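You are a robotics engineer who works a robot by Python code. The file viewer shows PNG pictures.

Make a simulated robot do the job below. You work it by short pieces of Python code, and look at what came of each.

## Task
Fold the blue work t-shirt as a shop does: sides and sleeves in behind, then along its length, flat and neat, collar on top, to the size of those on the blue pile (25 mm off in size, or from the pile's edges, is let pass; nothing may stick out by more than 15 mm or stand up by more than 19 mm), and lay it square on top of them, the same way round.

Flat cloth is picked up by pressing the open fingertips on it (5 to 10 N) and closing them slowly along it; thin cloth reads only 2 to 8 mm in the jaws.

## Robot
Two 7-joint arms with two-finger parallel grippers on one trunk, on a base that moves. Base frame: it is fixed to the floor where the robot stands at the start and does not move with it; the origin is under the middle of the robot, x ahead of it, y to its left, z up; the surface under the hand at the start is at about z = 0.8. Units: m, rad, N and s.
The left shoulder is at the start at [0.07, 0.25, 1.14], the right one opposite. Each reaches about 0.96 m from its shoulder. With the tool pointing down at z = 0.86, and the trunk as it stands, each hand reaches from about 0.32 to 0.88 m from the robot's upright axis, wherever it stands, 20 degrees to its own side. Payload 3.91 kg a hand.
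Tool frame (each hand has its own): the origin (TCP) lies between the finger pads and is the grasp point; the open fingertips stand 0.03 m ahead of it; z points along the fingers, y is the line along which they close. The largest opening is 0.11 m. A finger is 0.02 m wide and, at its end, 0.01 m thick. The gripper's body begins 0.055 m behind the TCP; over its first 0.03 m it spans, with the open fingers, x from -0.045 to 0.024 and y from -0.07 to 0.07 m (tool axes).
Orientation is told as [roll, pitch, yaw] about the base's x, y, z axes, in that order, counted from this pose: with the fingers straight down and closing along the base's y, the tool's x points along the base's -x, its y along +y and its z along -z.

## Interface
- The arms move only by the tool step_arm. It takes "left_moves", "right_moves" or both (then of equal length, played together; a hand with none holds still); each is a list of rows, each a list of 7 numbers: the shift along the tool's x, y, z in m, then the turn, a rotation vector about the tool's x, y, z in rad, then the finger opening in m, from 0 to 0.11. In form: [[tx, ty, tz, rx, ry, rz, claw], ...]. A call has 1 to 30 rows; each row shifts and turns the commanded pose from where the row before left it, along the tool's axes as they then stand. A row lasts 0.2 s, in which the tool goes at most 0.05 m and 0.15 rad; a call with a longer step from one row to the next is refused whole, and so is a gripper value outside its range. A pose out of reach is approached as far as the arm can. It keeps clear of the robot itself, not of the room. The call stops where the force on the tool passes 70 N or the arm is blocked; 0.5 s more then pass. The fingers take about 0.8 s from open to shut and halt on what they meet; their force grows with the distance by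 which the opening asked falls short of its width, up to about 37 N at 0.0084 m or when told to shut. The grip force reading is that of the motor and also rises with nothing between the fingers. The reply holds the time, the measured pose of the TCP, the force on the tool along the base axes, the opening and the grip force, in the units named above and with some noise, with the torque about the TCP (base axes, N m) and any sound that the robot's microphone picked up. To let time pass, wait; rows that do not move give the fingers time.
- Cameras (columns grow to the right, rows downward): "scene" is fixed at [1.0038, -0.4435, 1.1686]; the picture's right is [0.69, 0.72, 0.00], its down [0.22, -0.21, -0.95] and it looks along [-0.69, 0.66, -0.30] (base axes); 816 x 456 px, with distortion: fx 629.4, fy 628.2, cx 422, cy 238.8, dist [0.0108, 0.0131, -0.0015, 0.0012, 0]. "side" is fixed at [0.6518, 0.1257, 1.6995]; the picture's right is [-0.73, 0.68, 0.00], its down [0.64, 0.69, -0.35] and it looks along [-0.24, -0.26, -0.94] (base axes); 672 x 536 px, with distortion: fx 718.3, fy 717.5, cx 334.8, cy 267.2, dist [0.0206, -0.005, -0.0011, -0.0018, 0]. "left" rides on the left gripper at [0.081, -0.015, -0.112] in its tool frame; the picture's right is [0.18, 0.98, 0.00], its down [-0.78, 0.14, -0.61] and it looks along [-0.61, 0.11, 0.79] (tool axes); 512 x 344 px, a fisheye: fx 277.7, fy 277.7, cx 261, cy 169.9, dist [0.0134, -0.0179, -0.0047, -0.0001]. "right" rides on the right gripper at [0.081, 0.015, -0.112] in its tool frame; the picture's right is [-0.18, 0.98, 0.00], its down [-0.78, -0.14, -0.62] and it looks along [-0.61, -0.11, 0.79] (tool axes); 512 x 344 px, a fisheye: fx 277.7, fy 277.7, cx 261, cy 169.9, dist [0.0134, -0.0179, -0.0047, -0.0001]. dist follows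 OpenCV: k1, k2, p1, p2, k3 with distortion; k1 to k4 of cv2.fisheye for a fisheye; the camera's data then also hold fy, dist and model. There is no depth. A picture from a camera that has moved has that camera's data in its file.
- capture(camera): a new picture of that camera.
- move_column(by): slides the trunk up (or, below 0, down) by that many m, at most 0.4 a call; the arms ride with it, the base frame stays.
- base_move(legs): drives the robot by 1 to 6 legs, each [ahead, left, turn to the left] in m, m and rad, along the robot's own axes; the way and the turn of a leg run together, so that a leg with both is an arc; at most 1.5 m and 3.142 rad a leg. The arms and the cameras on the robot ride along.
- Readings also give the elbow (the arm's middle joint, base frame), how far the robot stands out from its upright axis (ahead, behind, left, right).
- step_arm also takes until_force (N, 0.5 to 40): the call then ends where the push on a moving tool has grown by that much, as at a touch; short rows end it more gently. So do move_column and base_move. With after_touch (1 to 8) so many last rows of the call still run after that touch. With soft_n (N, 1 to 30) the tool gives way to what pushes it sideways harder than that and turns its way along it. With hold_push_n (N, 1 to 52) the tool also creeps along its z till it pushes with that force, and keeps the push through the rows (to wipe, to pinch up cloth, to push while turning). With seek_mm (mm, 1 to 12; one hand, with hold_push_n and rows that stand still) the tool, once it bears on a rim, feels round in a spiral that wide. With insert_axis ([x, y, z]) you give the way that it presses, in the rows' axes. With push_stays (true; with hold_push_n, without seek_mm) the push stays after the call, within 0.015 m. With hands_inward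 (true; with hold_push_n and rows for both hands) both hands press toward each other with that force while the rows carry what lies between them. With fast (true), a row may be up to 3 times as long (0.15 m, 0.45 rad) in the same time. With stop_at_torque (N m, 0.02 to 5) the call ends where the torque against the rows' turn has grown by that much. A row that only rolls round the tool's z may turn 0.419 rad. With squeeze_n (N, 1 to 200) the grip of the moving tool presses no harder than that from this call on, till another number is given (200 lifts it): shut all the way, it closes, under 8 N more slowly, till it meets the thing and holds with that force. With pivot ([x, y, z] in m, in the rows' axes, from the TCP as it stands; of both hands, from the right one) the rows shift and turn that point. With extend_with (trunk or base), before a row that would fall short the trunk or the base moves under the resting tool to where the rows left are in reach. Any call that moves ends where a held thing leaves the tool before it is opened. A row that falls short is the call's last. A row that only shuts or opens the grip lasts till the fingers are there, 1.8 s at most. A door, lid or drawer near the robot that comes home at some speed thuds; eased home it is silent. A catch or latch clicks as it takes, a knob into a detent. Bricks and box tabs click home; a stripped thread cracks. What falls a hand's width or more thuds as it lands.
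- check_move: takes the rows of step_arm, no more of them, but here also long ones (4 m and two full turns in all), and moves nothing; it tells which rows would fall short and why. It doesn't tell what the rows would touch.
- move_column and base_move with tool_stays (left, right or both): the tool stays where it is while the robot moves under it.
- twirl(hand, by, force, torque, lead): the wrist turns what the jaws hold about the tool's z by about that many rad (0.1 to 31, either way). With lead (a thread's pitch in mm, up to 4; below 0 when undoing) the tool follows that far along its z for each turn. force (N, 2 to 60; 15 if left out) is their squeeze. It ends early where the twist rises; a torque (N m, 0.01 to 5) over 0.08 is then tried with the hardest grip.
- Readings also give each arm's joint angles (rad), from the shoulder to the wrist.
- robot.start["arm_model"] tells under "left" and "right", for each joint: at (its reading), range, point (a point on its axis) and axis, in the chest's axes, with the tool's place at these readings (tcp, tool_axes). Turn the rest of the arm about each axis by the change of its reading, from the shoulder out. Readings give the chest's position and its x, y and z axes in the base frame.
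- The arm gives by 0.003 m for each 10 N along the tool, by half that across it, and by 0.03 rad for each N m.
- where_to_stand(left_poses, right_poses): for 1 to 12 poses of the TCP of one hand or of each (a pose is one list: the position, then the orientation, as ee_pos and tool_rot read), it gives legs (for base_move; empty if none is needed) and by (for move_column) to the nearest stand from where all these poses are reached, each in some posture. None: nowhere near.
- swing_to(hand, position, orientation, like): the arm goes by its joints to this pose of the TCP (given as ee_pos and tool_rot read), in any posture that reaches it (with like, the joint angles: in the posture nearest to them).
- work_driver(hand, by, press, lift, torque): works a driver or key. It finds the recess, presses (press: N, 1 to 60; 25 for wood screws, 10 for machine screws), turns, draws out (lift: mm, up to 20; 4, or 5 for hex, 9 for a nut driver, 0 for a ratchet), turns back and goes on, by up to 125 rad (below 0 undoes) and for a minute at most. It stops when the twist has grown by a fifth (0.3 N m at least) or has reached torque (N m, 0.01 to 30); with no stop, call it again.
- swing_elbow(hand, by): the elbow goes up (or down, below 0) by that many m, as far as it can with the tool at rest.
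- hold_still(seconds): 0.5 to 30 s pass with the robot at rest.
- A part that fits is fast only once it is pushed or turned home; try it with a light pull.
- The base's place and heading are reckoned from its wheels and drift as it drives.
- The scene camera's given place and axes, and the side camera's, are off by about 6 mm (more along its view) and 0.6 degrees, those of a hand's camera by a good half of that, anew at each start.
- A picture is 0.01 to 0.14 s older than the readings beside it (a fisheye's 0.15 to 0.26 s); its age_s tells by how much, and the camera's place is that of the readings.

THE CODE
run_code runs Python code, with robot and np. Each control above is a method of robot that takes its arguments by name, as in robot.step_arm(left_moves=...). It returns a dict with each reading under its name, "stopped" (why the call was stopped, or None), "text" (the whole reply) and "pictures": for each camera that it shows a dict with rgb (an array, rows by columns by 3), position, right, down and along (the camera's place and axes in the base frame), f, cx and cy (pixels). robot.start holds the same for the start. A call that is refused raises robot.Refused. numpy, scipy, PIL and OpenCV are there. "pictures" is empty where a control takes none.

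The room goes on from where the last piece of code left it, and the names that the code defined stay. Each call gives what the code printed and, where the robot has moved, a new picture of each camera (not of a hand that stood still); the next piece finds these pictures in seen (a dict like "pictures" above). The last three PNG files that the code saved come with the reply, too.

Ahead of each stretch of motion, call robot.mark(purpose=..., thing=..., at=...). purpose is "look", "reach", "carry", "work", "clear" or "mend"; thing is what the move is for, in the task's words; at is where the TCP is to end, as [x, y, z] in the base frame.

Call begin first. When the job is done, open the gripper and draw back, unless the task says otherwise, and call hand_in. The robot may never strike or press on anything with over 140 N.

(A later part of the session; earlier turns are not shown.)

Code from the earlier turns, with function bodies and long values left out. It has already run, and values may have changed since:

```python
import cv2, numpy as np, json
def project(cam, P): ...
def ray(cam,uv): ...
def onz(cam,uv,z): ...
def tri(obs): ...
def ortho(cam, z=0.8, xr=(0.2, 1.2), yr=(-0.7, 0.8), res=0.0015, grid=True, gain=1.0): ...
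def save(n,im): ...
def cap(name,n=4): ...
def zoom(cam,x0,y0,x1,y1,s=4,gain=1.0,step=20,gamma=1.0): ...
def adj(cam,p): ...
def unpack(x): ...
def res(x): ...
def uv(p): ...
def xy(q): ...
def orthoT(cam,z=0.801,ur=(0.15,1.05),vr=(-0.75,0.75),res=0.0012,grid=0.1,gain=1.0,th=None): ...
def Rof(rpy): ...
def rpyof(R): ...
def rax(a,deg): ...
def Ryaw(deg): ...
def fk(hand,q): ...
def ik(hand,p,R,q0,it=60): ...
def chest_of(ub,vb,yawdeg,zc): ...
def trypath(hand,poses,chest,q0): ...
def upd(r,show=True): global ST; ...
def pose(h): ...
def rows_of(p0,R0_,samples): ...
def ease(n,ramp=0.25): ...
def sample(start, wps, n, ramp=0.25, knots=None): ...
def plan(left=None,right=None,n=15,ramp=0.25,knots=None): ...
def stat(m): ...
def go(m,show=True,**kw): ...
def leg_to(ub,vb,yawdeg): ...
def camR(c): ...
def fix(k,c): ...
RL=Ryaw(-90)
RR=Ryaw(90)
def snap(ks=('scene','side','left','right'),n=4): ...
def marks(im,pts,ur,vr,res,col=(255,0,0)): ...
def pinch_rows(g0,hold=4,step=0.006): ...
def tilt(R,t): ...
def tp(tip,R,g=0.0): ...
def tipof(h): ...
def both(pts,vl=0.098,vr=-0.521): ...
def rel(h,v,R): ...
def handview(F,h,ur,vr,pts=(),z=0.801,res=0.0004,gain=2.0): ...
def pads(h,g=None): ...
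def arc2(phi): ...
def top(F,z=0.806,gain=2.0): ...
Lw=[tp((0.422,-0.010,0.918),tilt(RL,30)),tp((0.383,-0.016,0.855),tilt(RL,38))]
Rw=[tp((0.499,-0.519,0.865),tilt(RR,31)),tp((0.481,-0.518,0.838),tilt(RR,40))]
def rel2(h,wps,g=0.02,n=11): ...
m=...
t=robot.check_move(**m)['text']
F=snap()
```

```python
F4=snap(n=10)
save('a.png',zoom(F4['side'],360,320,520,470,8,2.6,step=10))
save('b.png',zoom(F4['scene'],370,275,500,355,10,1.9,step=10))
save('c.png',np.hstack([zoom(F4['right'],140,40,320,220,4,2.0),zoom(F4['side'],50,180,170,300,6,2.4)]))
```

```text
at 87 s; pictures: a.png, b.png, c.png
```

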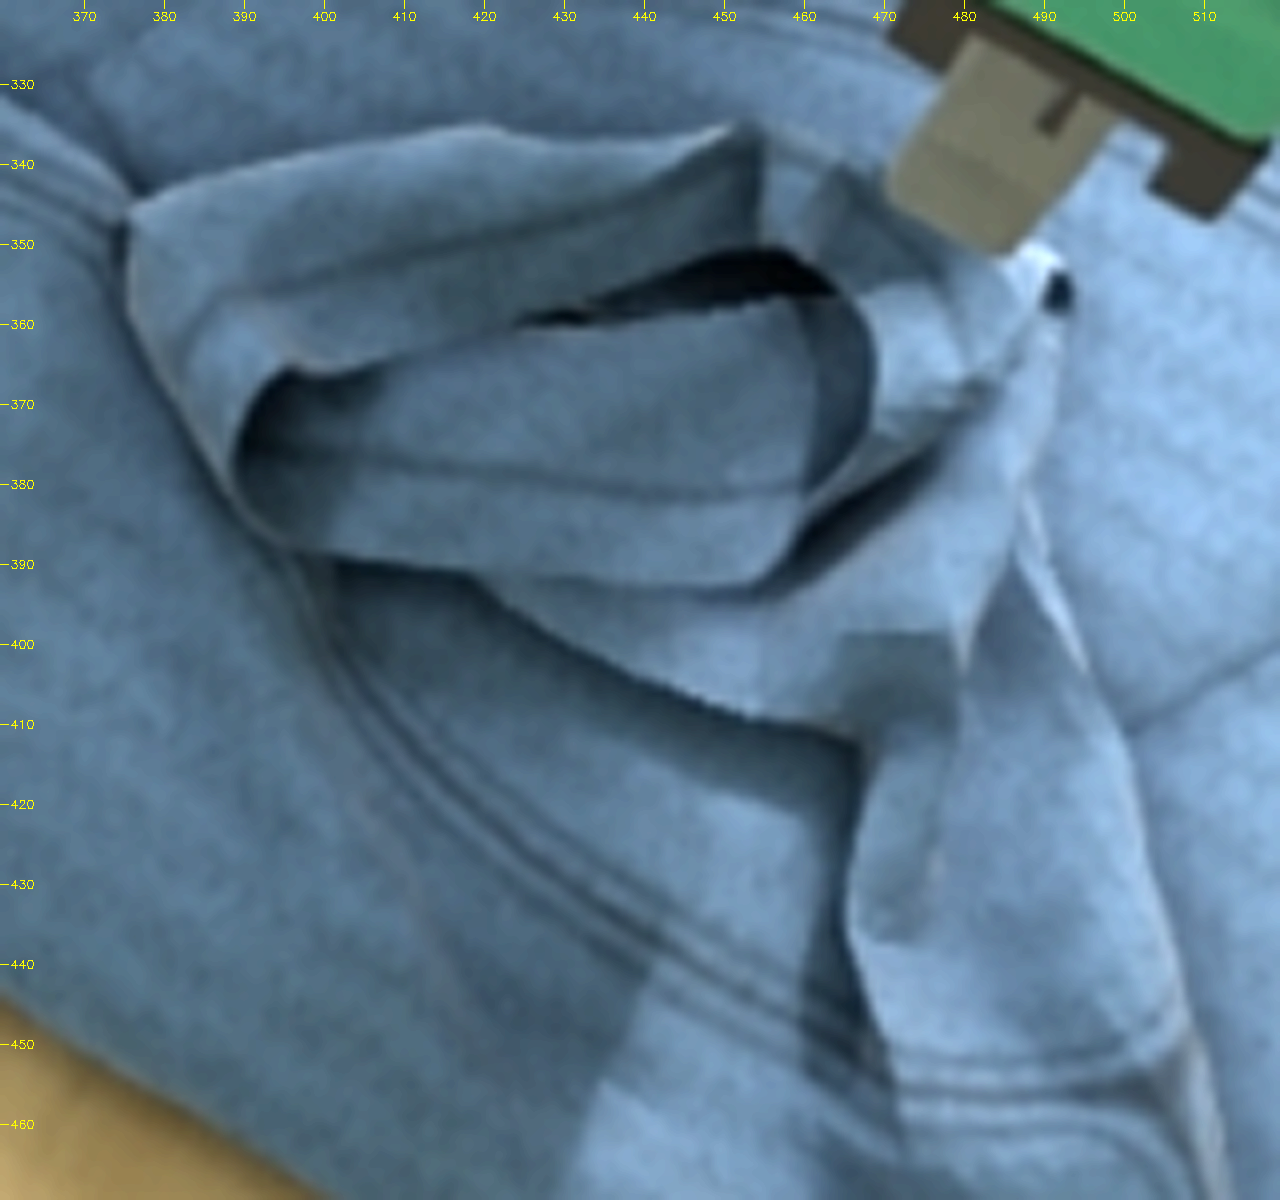

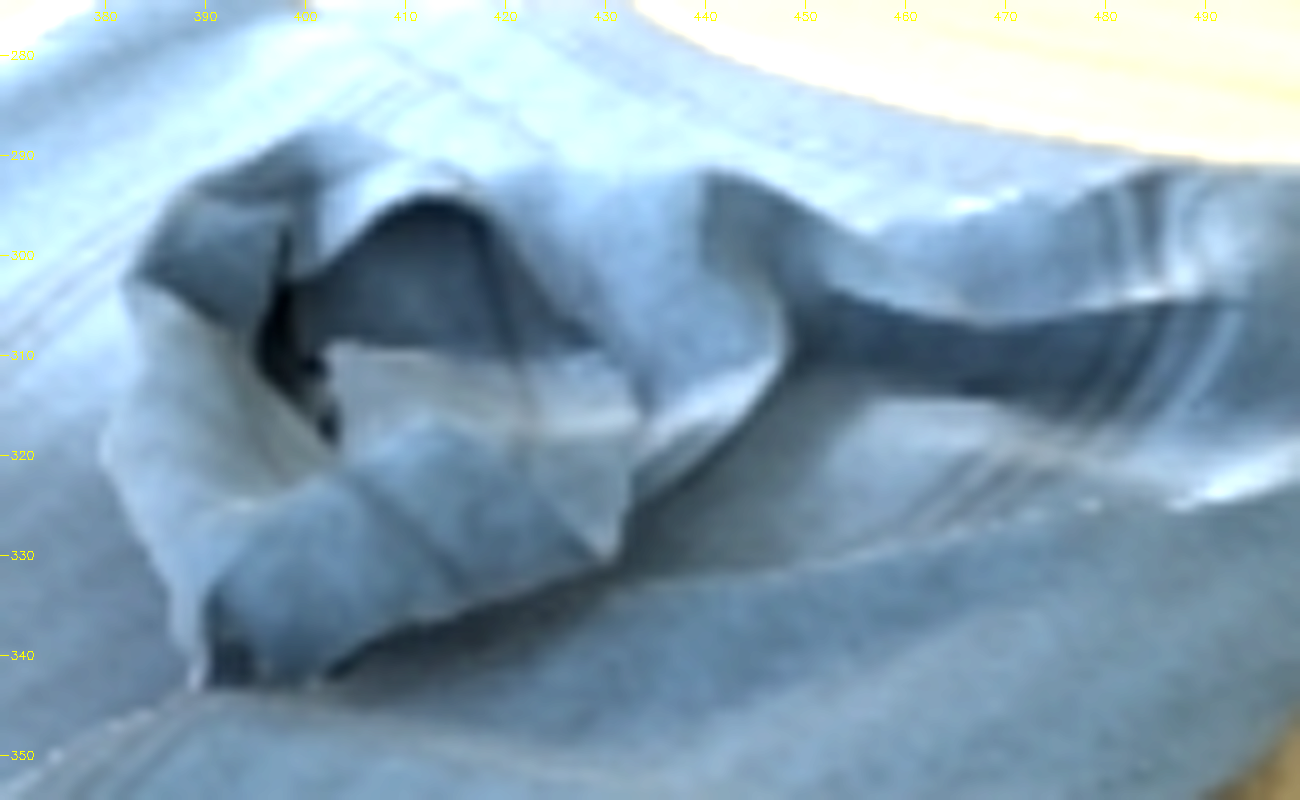

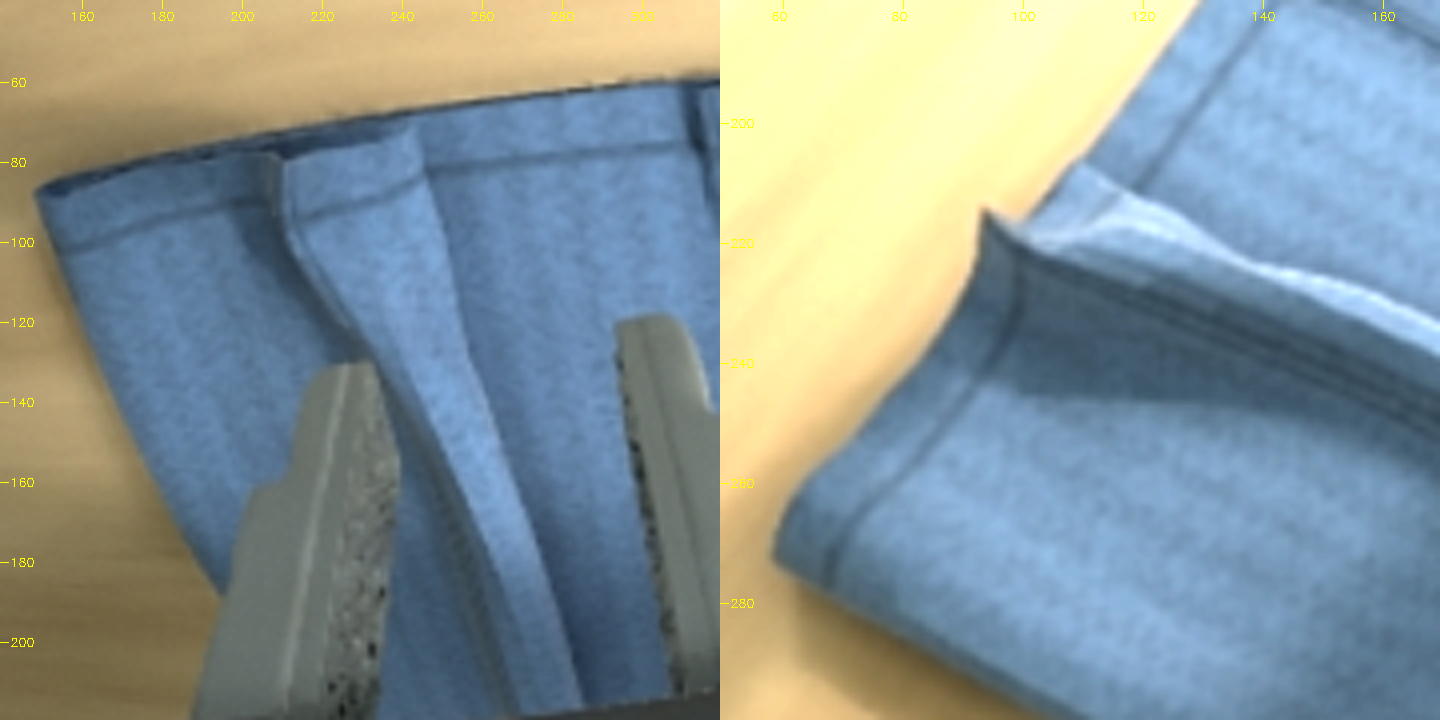

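```python
for n,a,b in [('armpit',(389.5,343),(375.5,347)),('Lc',(413.5,316),(396,365)),('front low',(430.5,330.3),(395,387.5)),('front high',(433,315),(453,392.5)),('rim top',(413,294),(468.5,364)),('back bump',(382,302),(452,335)),('back fold',(380,319),(420,335)),('pleat',(448.5,307),(467,412)),('pleat2',(441,292),(480,402)),('seam bulge',(486,304),(472,455)),('back rim',(395,309),(455,350)),('shoulder',(537.5,298),(521,531))]:
    p,e=tri([(F4['scene'],a),(F4['side'],b)]); print(n,np.round(uv(p),4),np.round(e,4))
for n,a,b in [('hem ridge',(208,77.5),(94,214)),('hem flap edge',(243,70),(110,206)),('hem crease',(148,87),(58.5,272))]:
    p,e=tri([(F4['right'],a),(F4['side'],b)]); print(n,np.round(uv(p),4),np.round(e,4))
```

```text
armpit [ 0.4526 -0.1298  0.8179] [0.0008 0.0008]
Lc [ 0.4657 -0.0955  0.8438] [0.0012 0.0012]
front low [ 0.485  -0.0841  0.824 ] [0.0001 0.0001]
front high [ 0.452  -0.02    0.8128] [0.0007 0.0007]
rim top [ 0.4188 -0.0206  0.8374] [0.002 0.002]
back bump [ 0.3932 -0.0555  0.832 ] [0.0002 0.0002]
back fold [ 0.412  -0.0894  0.8246] [0.0004 0.0004]
pleat [0.4642 0.0048 0.8178] [0.0007 0.0007]
pleat2 [0.4491 0.0111 0.8348] [0.0011 0.0011]
seam bulge [0.5074 0.0329 0.8216] [0. 0.]
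back rim [ 0.4052 -0.0429  0.8198] [0.0005 0.0005]
shoulder [0.5512 0.1218 0.808 ] [0.0008 0.0008]
hem ridge [ 0.4871 -0.5341  0.8289] [0.0026 0.0026]
hem flap edge [ 0.4621 -0.5321  0.8114] [0.0037 0.0037]
hem crease [ 0.5725 -0.5297  0.8123] [0.0048 0.0048]
at 87 s; pictures: none, as the robot has not moved
```

```python
RS=Ryaw(-153)
m=plan(left=[tp((0.45,-0.032,0.895),Ryaw(-125),0.04),tp((0.494,-0.042,0.85),RS,0.045)],right=[tp((0.48,-0.517,0.885),tilt(RR,5),0.015),tp((0.523,-0.515,0.85),RR,0.0)],n=11,knots=[0,0.55,1])
stat(m); t=robot.check_move(**m)['text']; print(t)
robot.mark(purpose='mend',thing='blue work t-shirt, smooth the turned-back cuff and the hem ridge',at=[float(a) for a in xy([0.494,-0.042,0.838])])
if 'every row' in t: r=go(m)
F=snap()
save('a.png',np.hstack([handview(F,'left',(0.34,0.6),(-0.17,0.08),pads('left'),z=0.812,gain=2.5),handview(F,'right',(0.38,0.64),(-0.62,-0.38),pads('right'),z=0.808)]))
```

```text
left_moves 11 max step 0.017 m 0.145 rad
right_moves 11 max step 0.015 m 0.040 rad
every row is in reach
t 89.2 stopped: None
  left uvz [ 0.4936 -0.0422  0.8802] rpy [  -0.3    0.  -136.8] F [0.2 0.4 0.1] open 0.0435 grip 0.1 q [ 1.42  0.7  -1.95  1.92  1.28 -1.18 -1.37]
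  right uvz [ 0.5232 -0.5152  0.8805] rpy [ -0.4   0.  106.4] F [-0.5  0.1 -0.1] open 0.0 grip 29.5 q [ 1.26  0.98 -1.72  1.85  1.27 -1.23 -0.63]
  base [0.0596, -0.2052, 0.291] chest [0.0641, -0.2035, 1.2751]
at 89 s; pictures: scene, right, left, side, a.png
```

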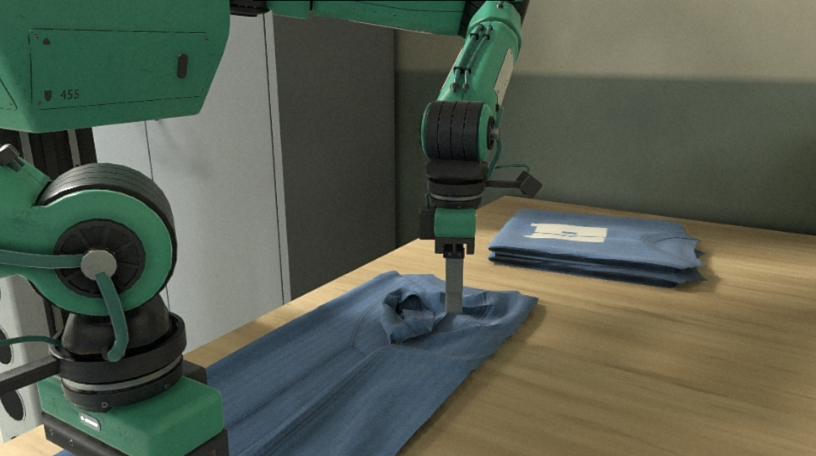

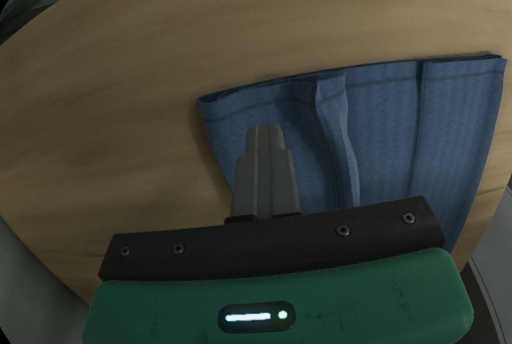

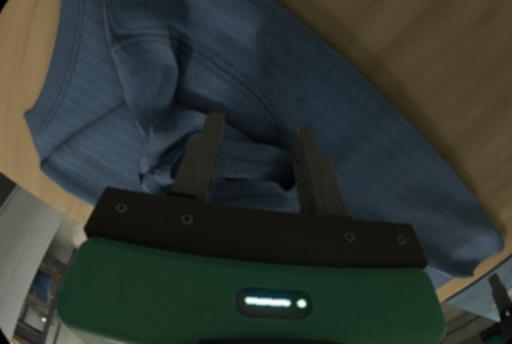

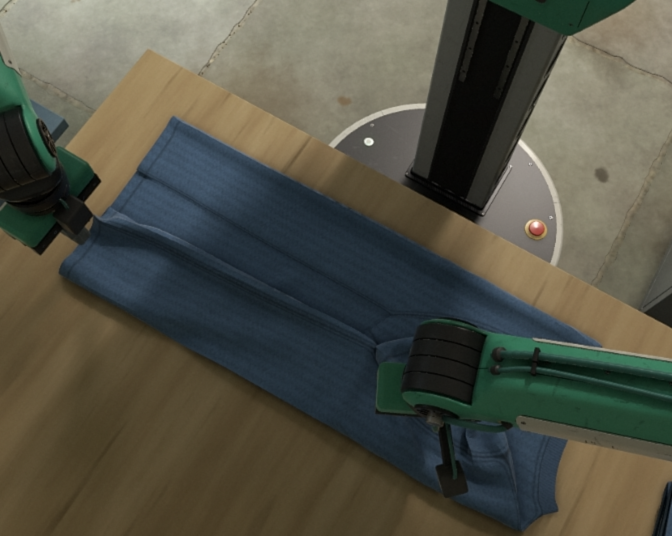

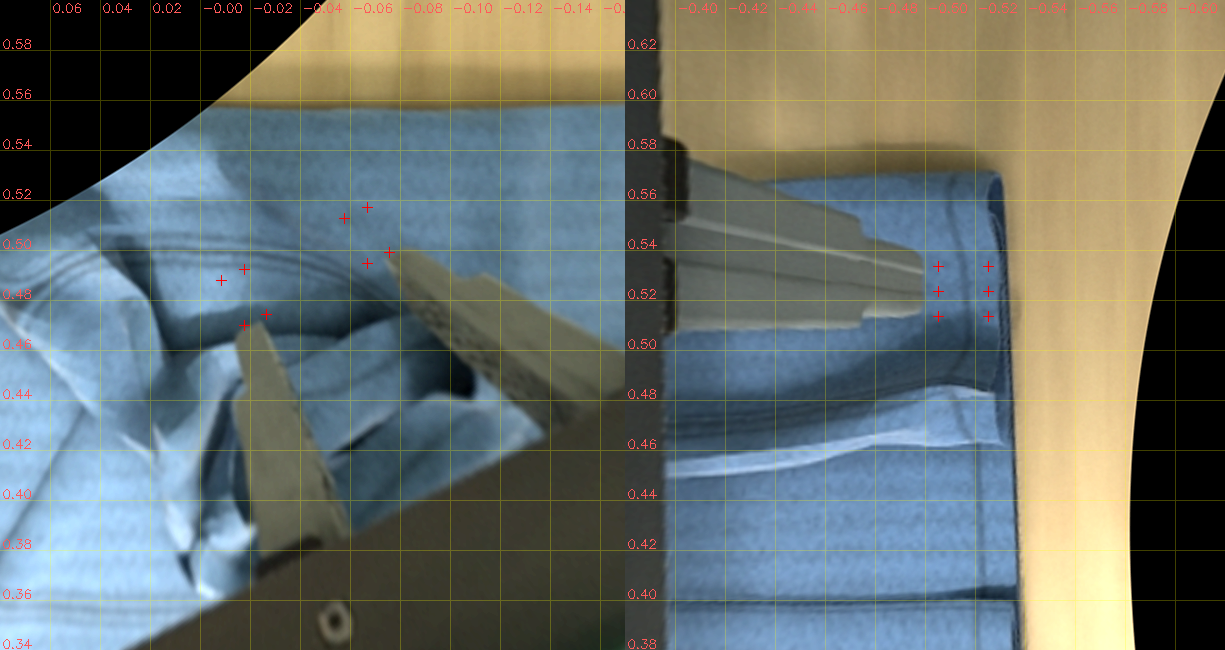

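```python
m=plan(left=[tp((0.496,-0.042,0.799),RS,0.045)],right=[tp((0.521,-0.513,0.805),RR,0.0)],n=12,ramp=0)
r=go(m,until_force=2.5)
print(tipof('left'),tipof('right'))
```

```text
t 92.3 stopped: stopped in row 12 (left hand): the force on the tool changed by as much as was asked; the commanded pose now lies on the row's line, as far along as the tool got
  left uvz [ 0.4955 -0.0419  0.8341] rpy [ 1.000e-01  1.000e-01 -1.367e+02] F [0.1 0.2 1.8] open 0.0435 grip 0.1 q [ 1.35  0.67 -1.98  1.85  1.22 -1.11 -1.37]
  right uvz [ 0.5214 -0.5134  0.8386] rpy [1.000e-01 1.000e-01 1.065e+02] F [ 0.   0.1 -0.3] open 0.0 grip 28.8 q [ 1.2   0.94 -1.73  1.79  1.23 -1.18 -0.63]
  base [0.0596, -0.2052, 0.291] chest [0.0641, -0.2035, 1.2746]
[ 0.49559779 -0.04188464  0.80410012] [ 0.52129183 -0.51347447  0.80860012]
at 92 s; pictures: scene, right, left, side
```

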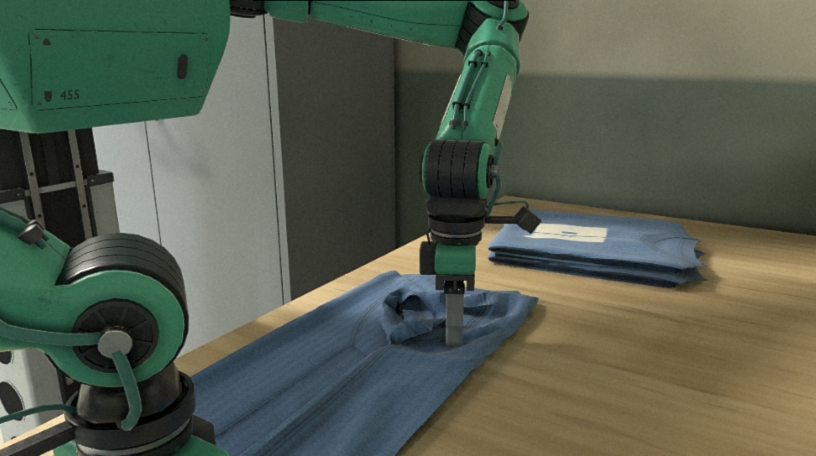

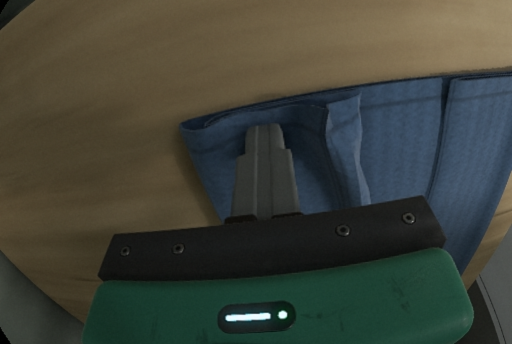

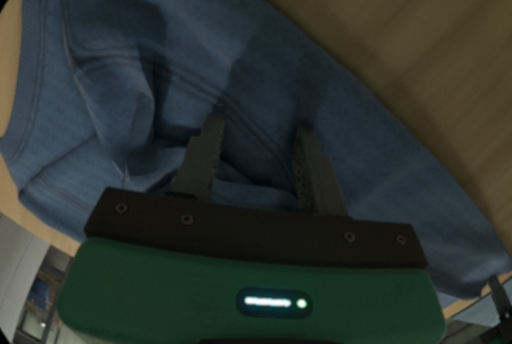

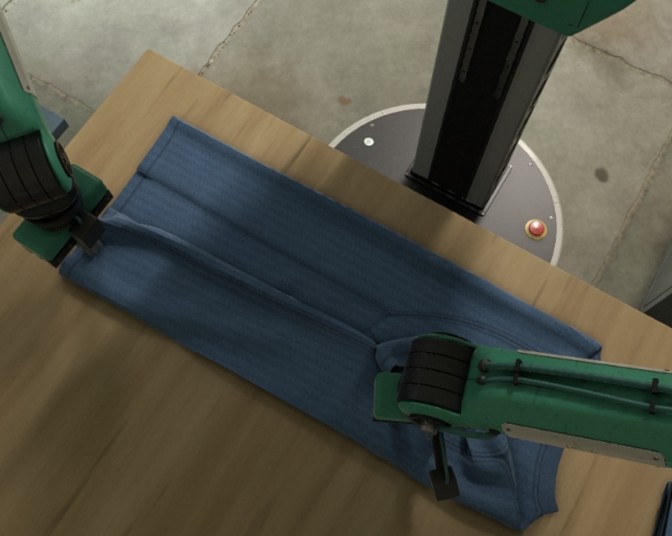

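```python
m=plan(left=[tp((0.492,-0.0435,0.8095),RS,0.045),tp((0.46,-0.055,0.810),RS,0.05),tp((0.42,-0.070,0.811),RS,0.075)],
       right=[tp((0.516,-0.513,0.8086),RR,0.0),tp((0.48,-0.513,0.809),RR,0.0),tp((0.445,-0.513,0.810),RR,0.0)],n=12,ramp=0.15,knots=[0,0.15,0.55,1])
stat(m)
robot.mark(purpose='mend',thing='blue work t-shirt, smooth the turned-back cuff and the hem ridge',at=[float(a) for a in xy([0.36,-0.093,0.842])])
r=go(m)
F=snap()
save('a.png',zoom(F['scene'],320,250,560,400,5,1.7))
save('b.png',top(F))
```

```text
left_moves 12 max step 0.010 m 0.002 rad
right_moves 12 max step 0.010 m 0.002 rad
t 95.6 stopped: None
  left uvz [ 0.4199 -0.0705  0.8408] rpy [   0.    -0.3 -136.3] F [0.2 0.5 0.1] open 0.0725 grip 0.0 q [ 1.31  0.66 -1.99  2.04  1.1  -1.17 -1.14]
  right uvz [ 0.4448 -0.5134  0.8401] rpy [  0.2   0.  106.5] F [-0.2  0.4 -0.1] open 0.0 grip 28.8 q [ 1.14  1.05 -1.75  2.01  1.12 -1.18 -0.5 ]
  base [0.0596, -0.2052, 0.291] chest [0.0636, -0.2037, 1.2746]
at 97 s; pictures: scene, right, left, side, a.png, b.png
```

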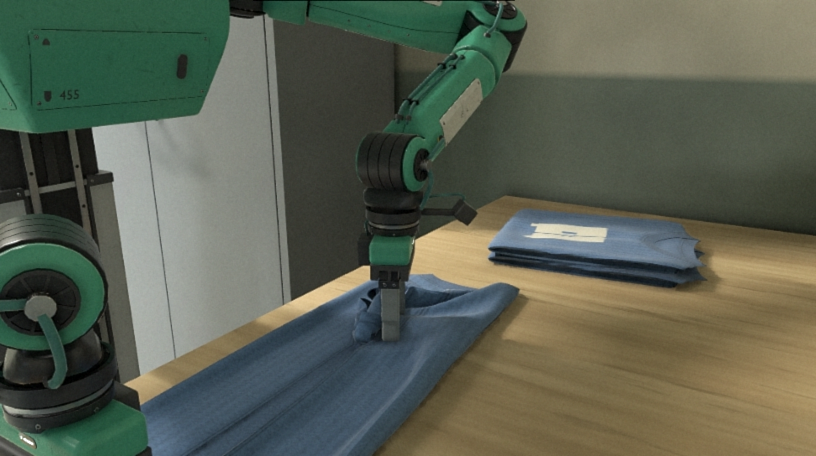

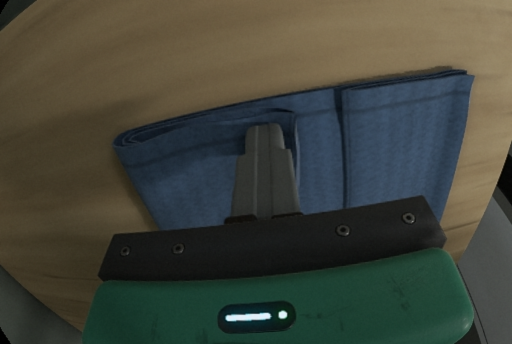

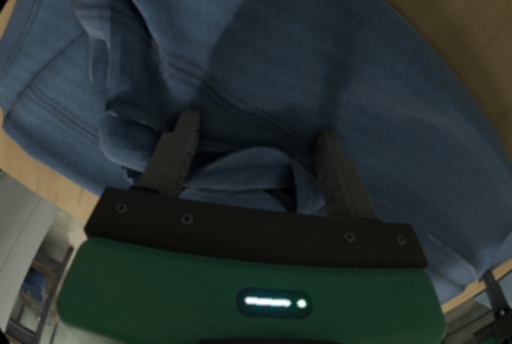

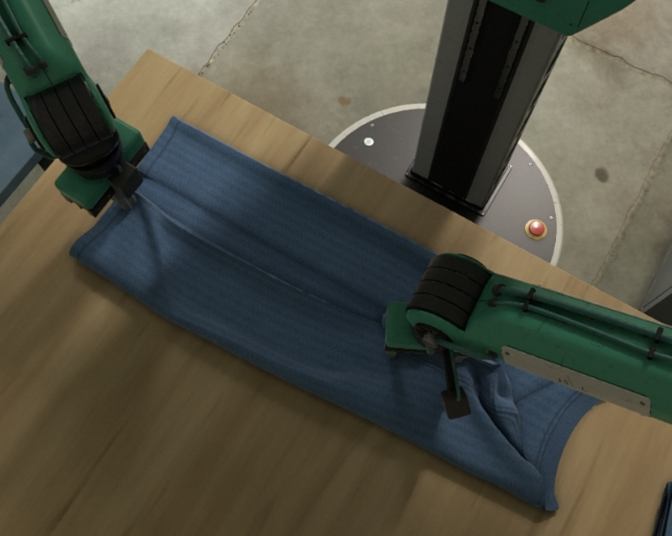

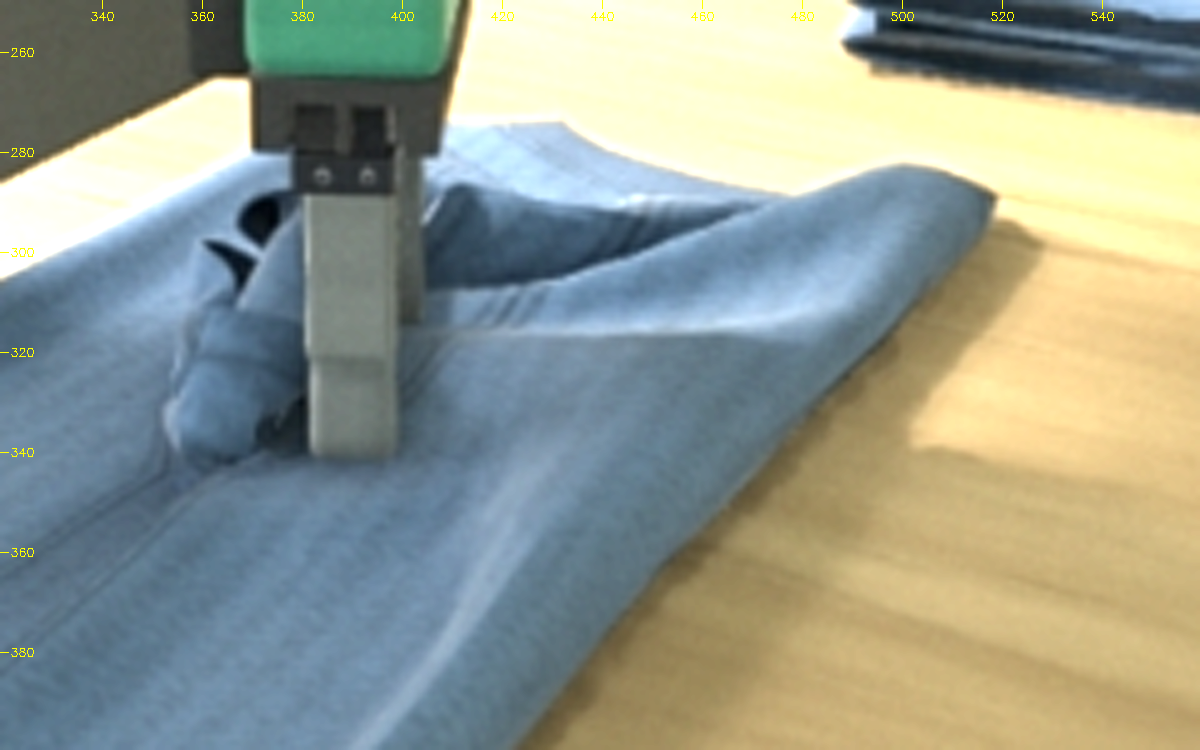

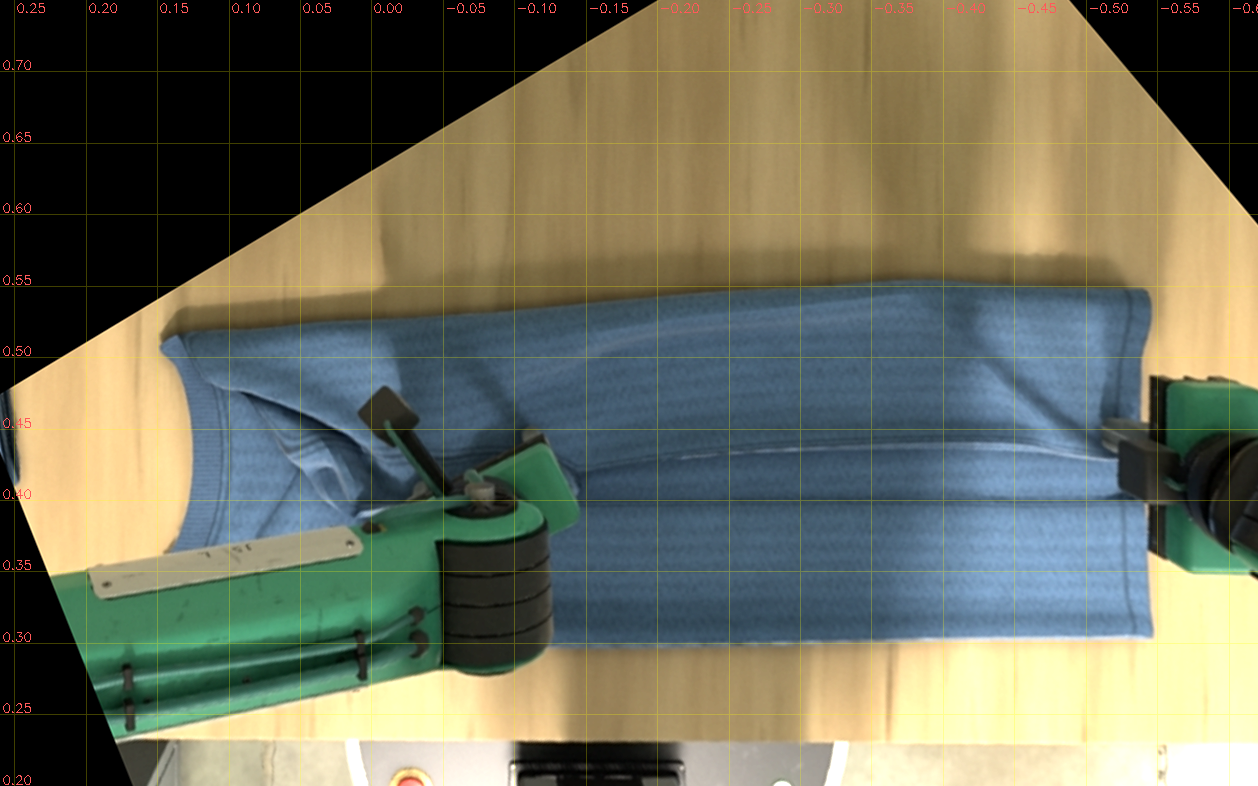

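```python
m=plan(left=[tp((0.423,-0.069,0.825),RS,0.075),tp((0.44,-0.06,0.856),RS,0.05)],n=6)
r=go(m)
F5=snap(n=8)
save('a.png',zoom(F5['scene'],335,270,465,355,10,1.8,step=10))
save('b.png',zoom(F5['left'],100,40,380,220,5,2.8))
save('c.png',zoom(F5['side'],360,280,560,480,5,2.6))
```

```text
t 100.8 stopped: None
  left uvz [ 0.4407 -0.06    0.8865] rpy [   0.    -0.2 -136.5] F [-0.1  0.3 -0.2] open 0.0505 grip 0.0 q [ 1.41  0.7  -1.96  2.07  1.21 -1.21 -1.21]
  right uvz [ 0.4449 -0.5134  0.8401] rpy [  0.2   0.  106.5] F [-0.1  0.3 -0.1] open 0.0 grip 29.1 q [ 1.14  1.05 -1.75  2.01  1.12 -1.18 -0.5 ]
  base [0.0596, -0.2052, 0.291] chest [0.0637, -0.2037, 1.2747]
at 101 s; pictures: scene, left, side, a.png, b.png, c.png
```

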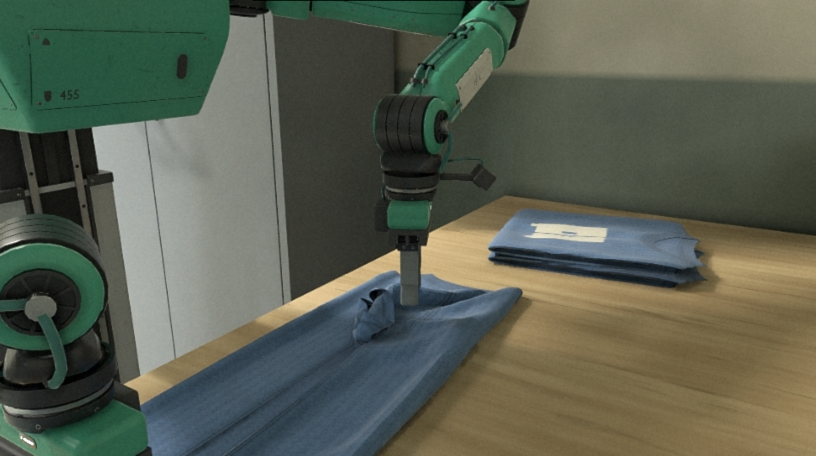

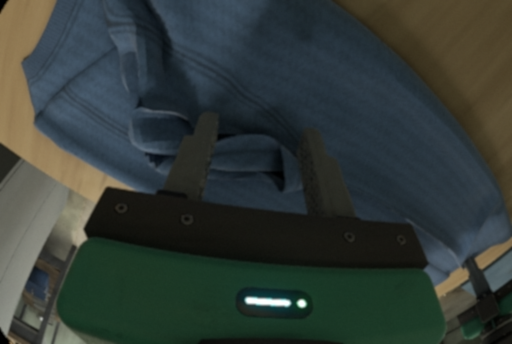

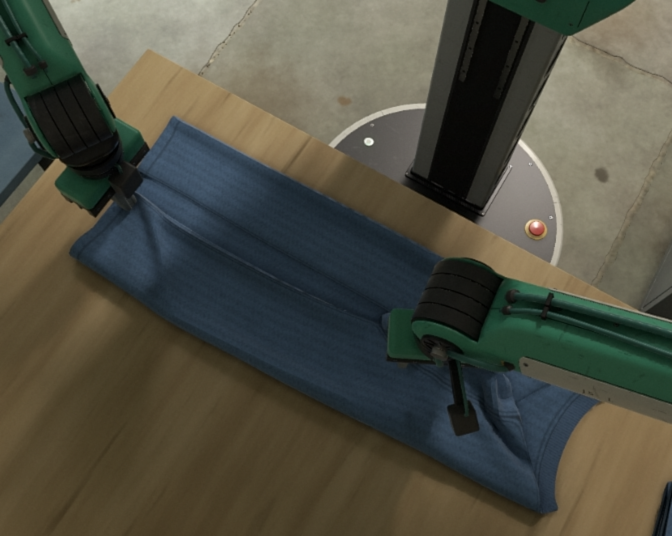

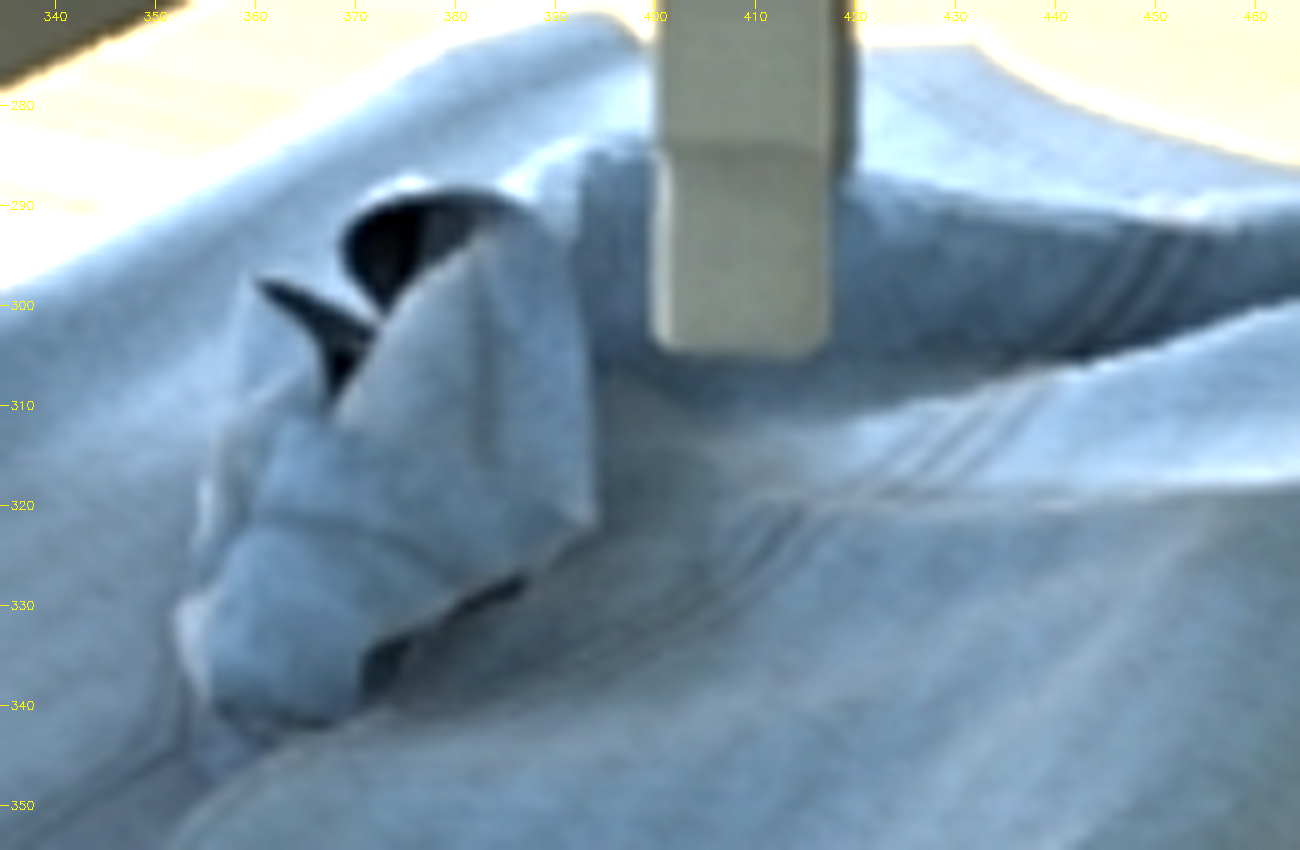

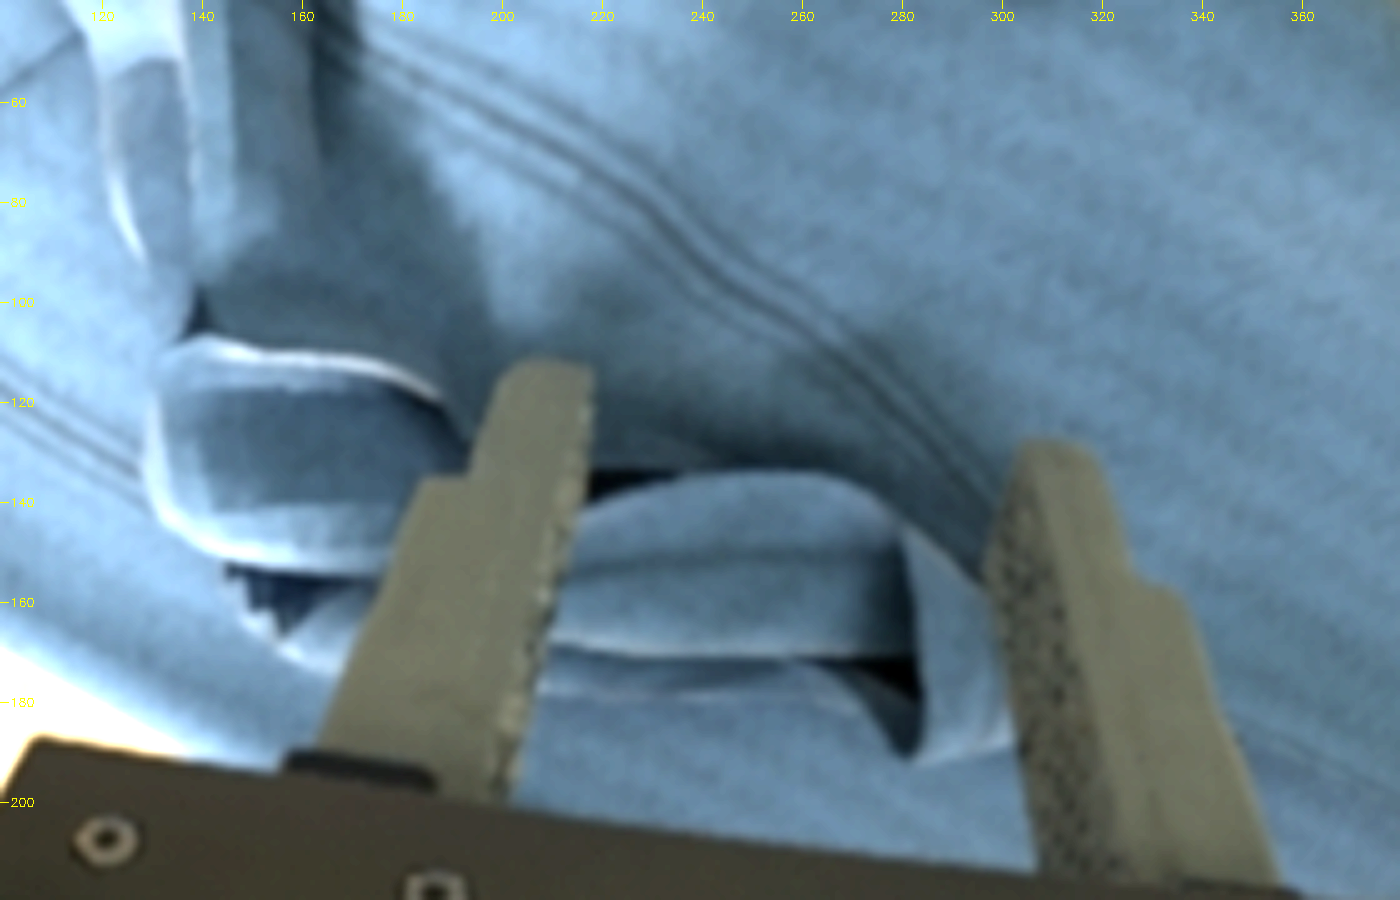

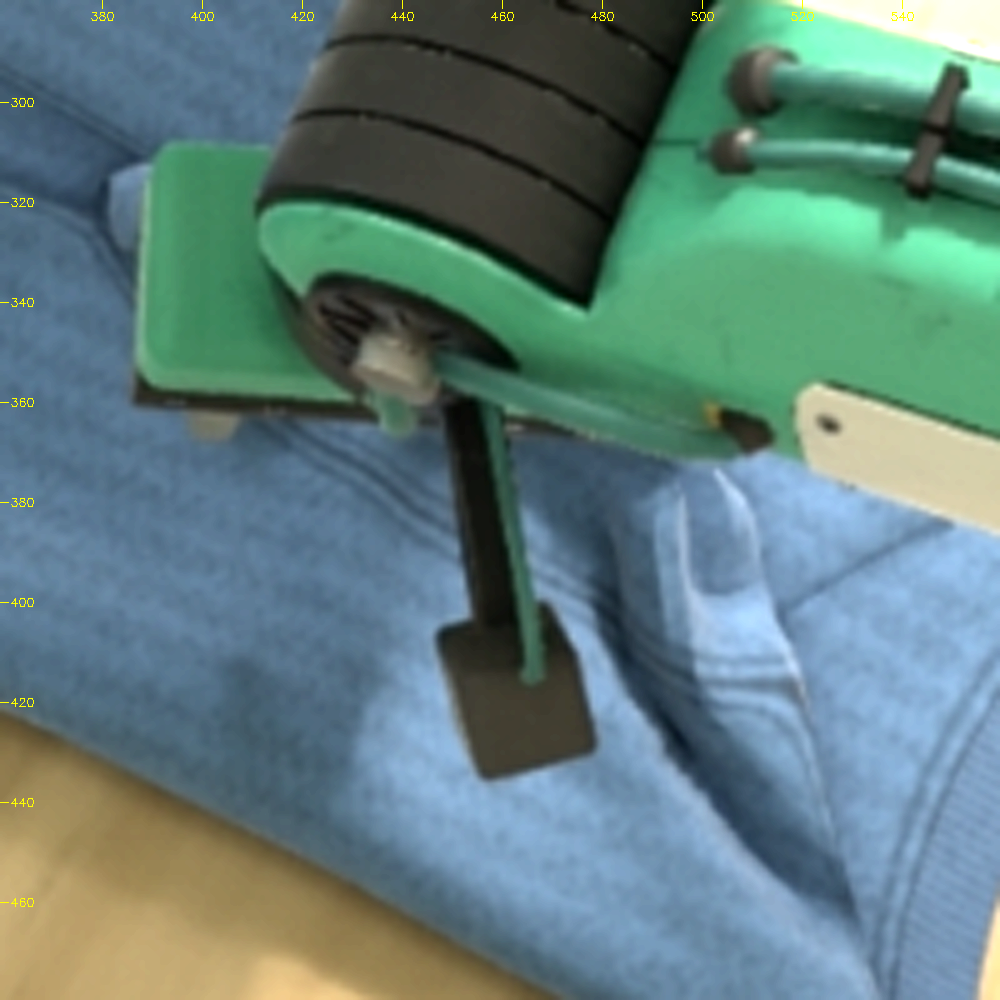

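```python
for n,a,b in [('rim apex',(387,290.5),(240,134)),('front low',(394,322),(280,144)),('Lc',(364,311.5),(282,191)),('T ridge',(395,284),(140,108)),('back bump',(360,297.5),(195,176)),('T loop',(369,293),(147,152))]:
    p,e=tri([(F5['scene'],a),(F5['left'],b)]); print(n,np.round(uv(p),4),np.round(e,4))
for n,a,b in [('seam ridge',(452,291),(508,413))]:
    p,e=tri([(F5['scene'],a),(F5['side'],b)]); print(n,np.round(uv(p),4),np.round(e,4))
save('a.png',np.hstack([handview(F5,'left',(0.30,0.56),(-0.17,0.08),pads('left'),z=z,gain=2.8) for z in (0.815,0.835)]))
```

```text
rim apex [ 0.4144 -0.0579  0.8476] [0.0113 0.0113]
front low [ 0.4292 -0.0868  0.8252] [0.0033 0.0033]
Lc [ 0.4012 -0.1097  0.8409] [0.0007 0.0007]
T ridge [0.3808 0.0111 0.8281] [0.0096 0.0096]
back bump [ 0.3569 -0.0525  0.8275] [0.0033 0.0033]
T loop [ 0.342  -0.0082  0.8149] [0.0044 0.0044]
seam ridge [0.4437 0.0482 0.8231] [0.0021 0.0021]
at 101 s; pictures: a.png
```

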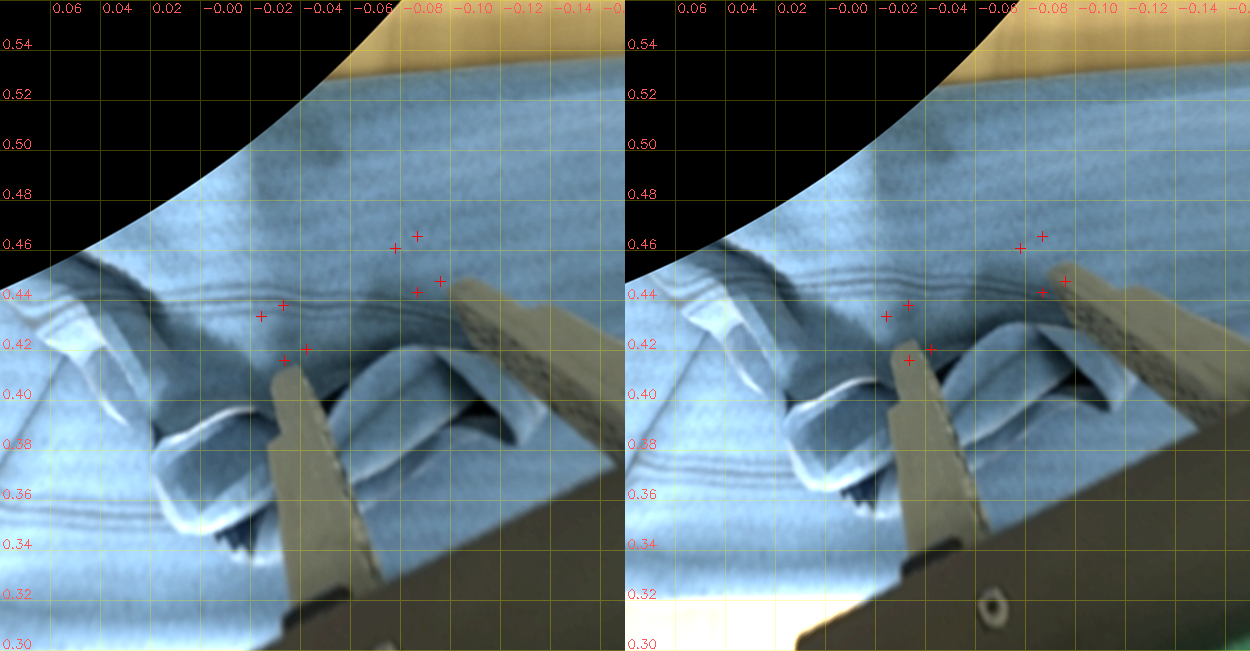

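```python
RQ=Ryaw(-180)
robot.mark(purpose='mend',thing='blue work t-shirt, roll the second crease back to its line',at=[float(a) for a in xy([0.545,-0.005,0.84])])
m=plan(left=[tp((0.462,-0.015,0.85),Ryaw(-175),0.085),tp((0.467,-0.005,0.83),RQ,0.09),tp((0.467,-0.005,0.8095),RQ,0.09)],n=9,knots=[0,0.55,0.8,1])
stat(m); r=go(m,show=False)
m=plan(left=[tp((0.532,-0.002,0.8095),RQ,0.09)],right=[tp((0.497,-0.513,0.8088),RR,0.0)],n=10)
r=go(m)
F=snap()
save('a.png',zoom(F['scene'],320,250,560,400,5,1.7))
save('b.png',top(F))
```

```text
left_moves 9 max step 0.015 m 0.113 rad
t 105.4 stopped: None
  left uvz [ 0.5318 -0.0023  0.8401] rpy [-2.000e-01  1.000e-01 -1.638e+02] F [-0.7  0.6  0.1] open 0.0895 grip 0.1 q [ 1.41  0.71 -2.02  1.76  1.31 -1.06 -1.99]
  right uvz [ 0.4971 -0.5128  0.8386] rpy [2.000e-01 1.000e-01 1.065e+02] F [-0.   0.2  0.1] open 0.0 grip 29.1 q [ 1.18  0.97 -1.74  1.86  1.19 -1.18 -0.59]
  base [0.0596, -0.2052, 0.291] chest [0.064, -0.2034, 1.2754]
at 106 s; pictures: scene, right, left, side, a.png, b.png
```

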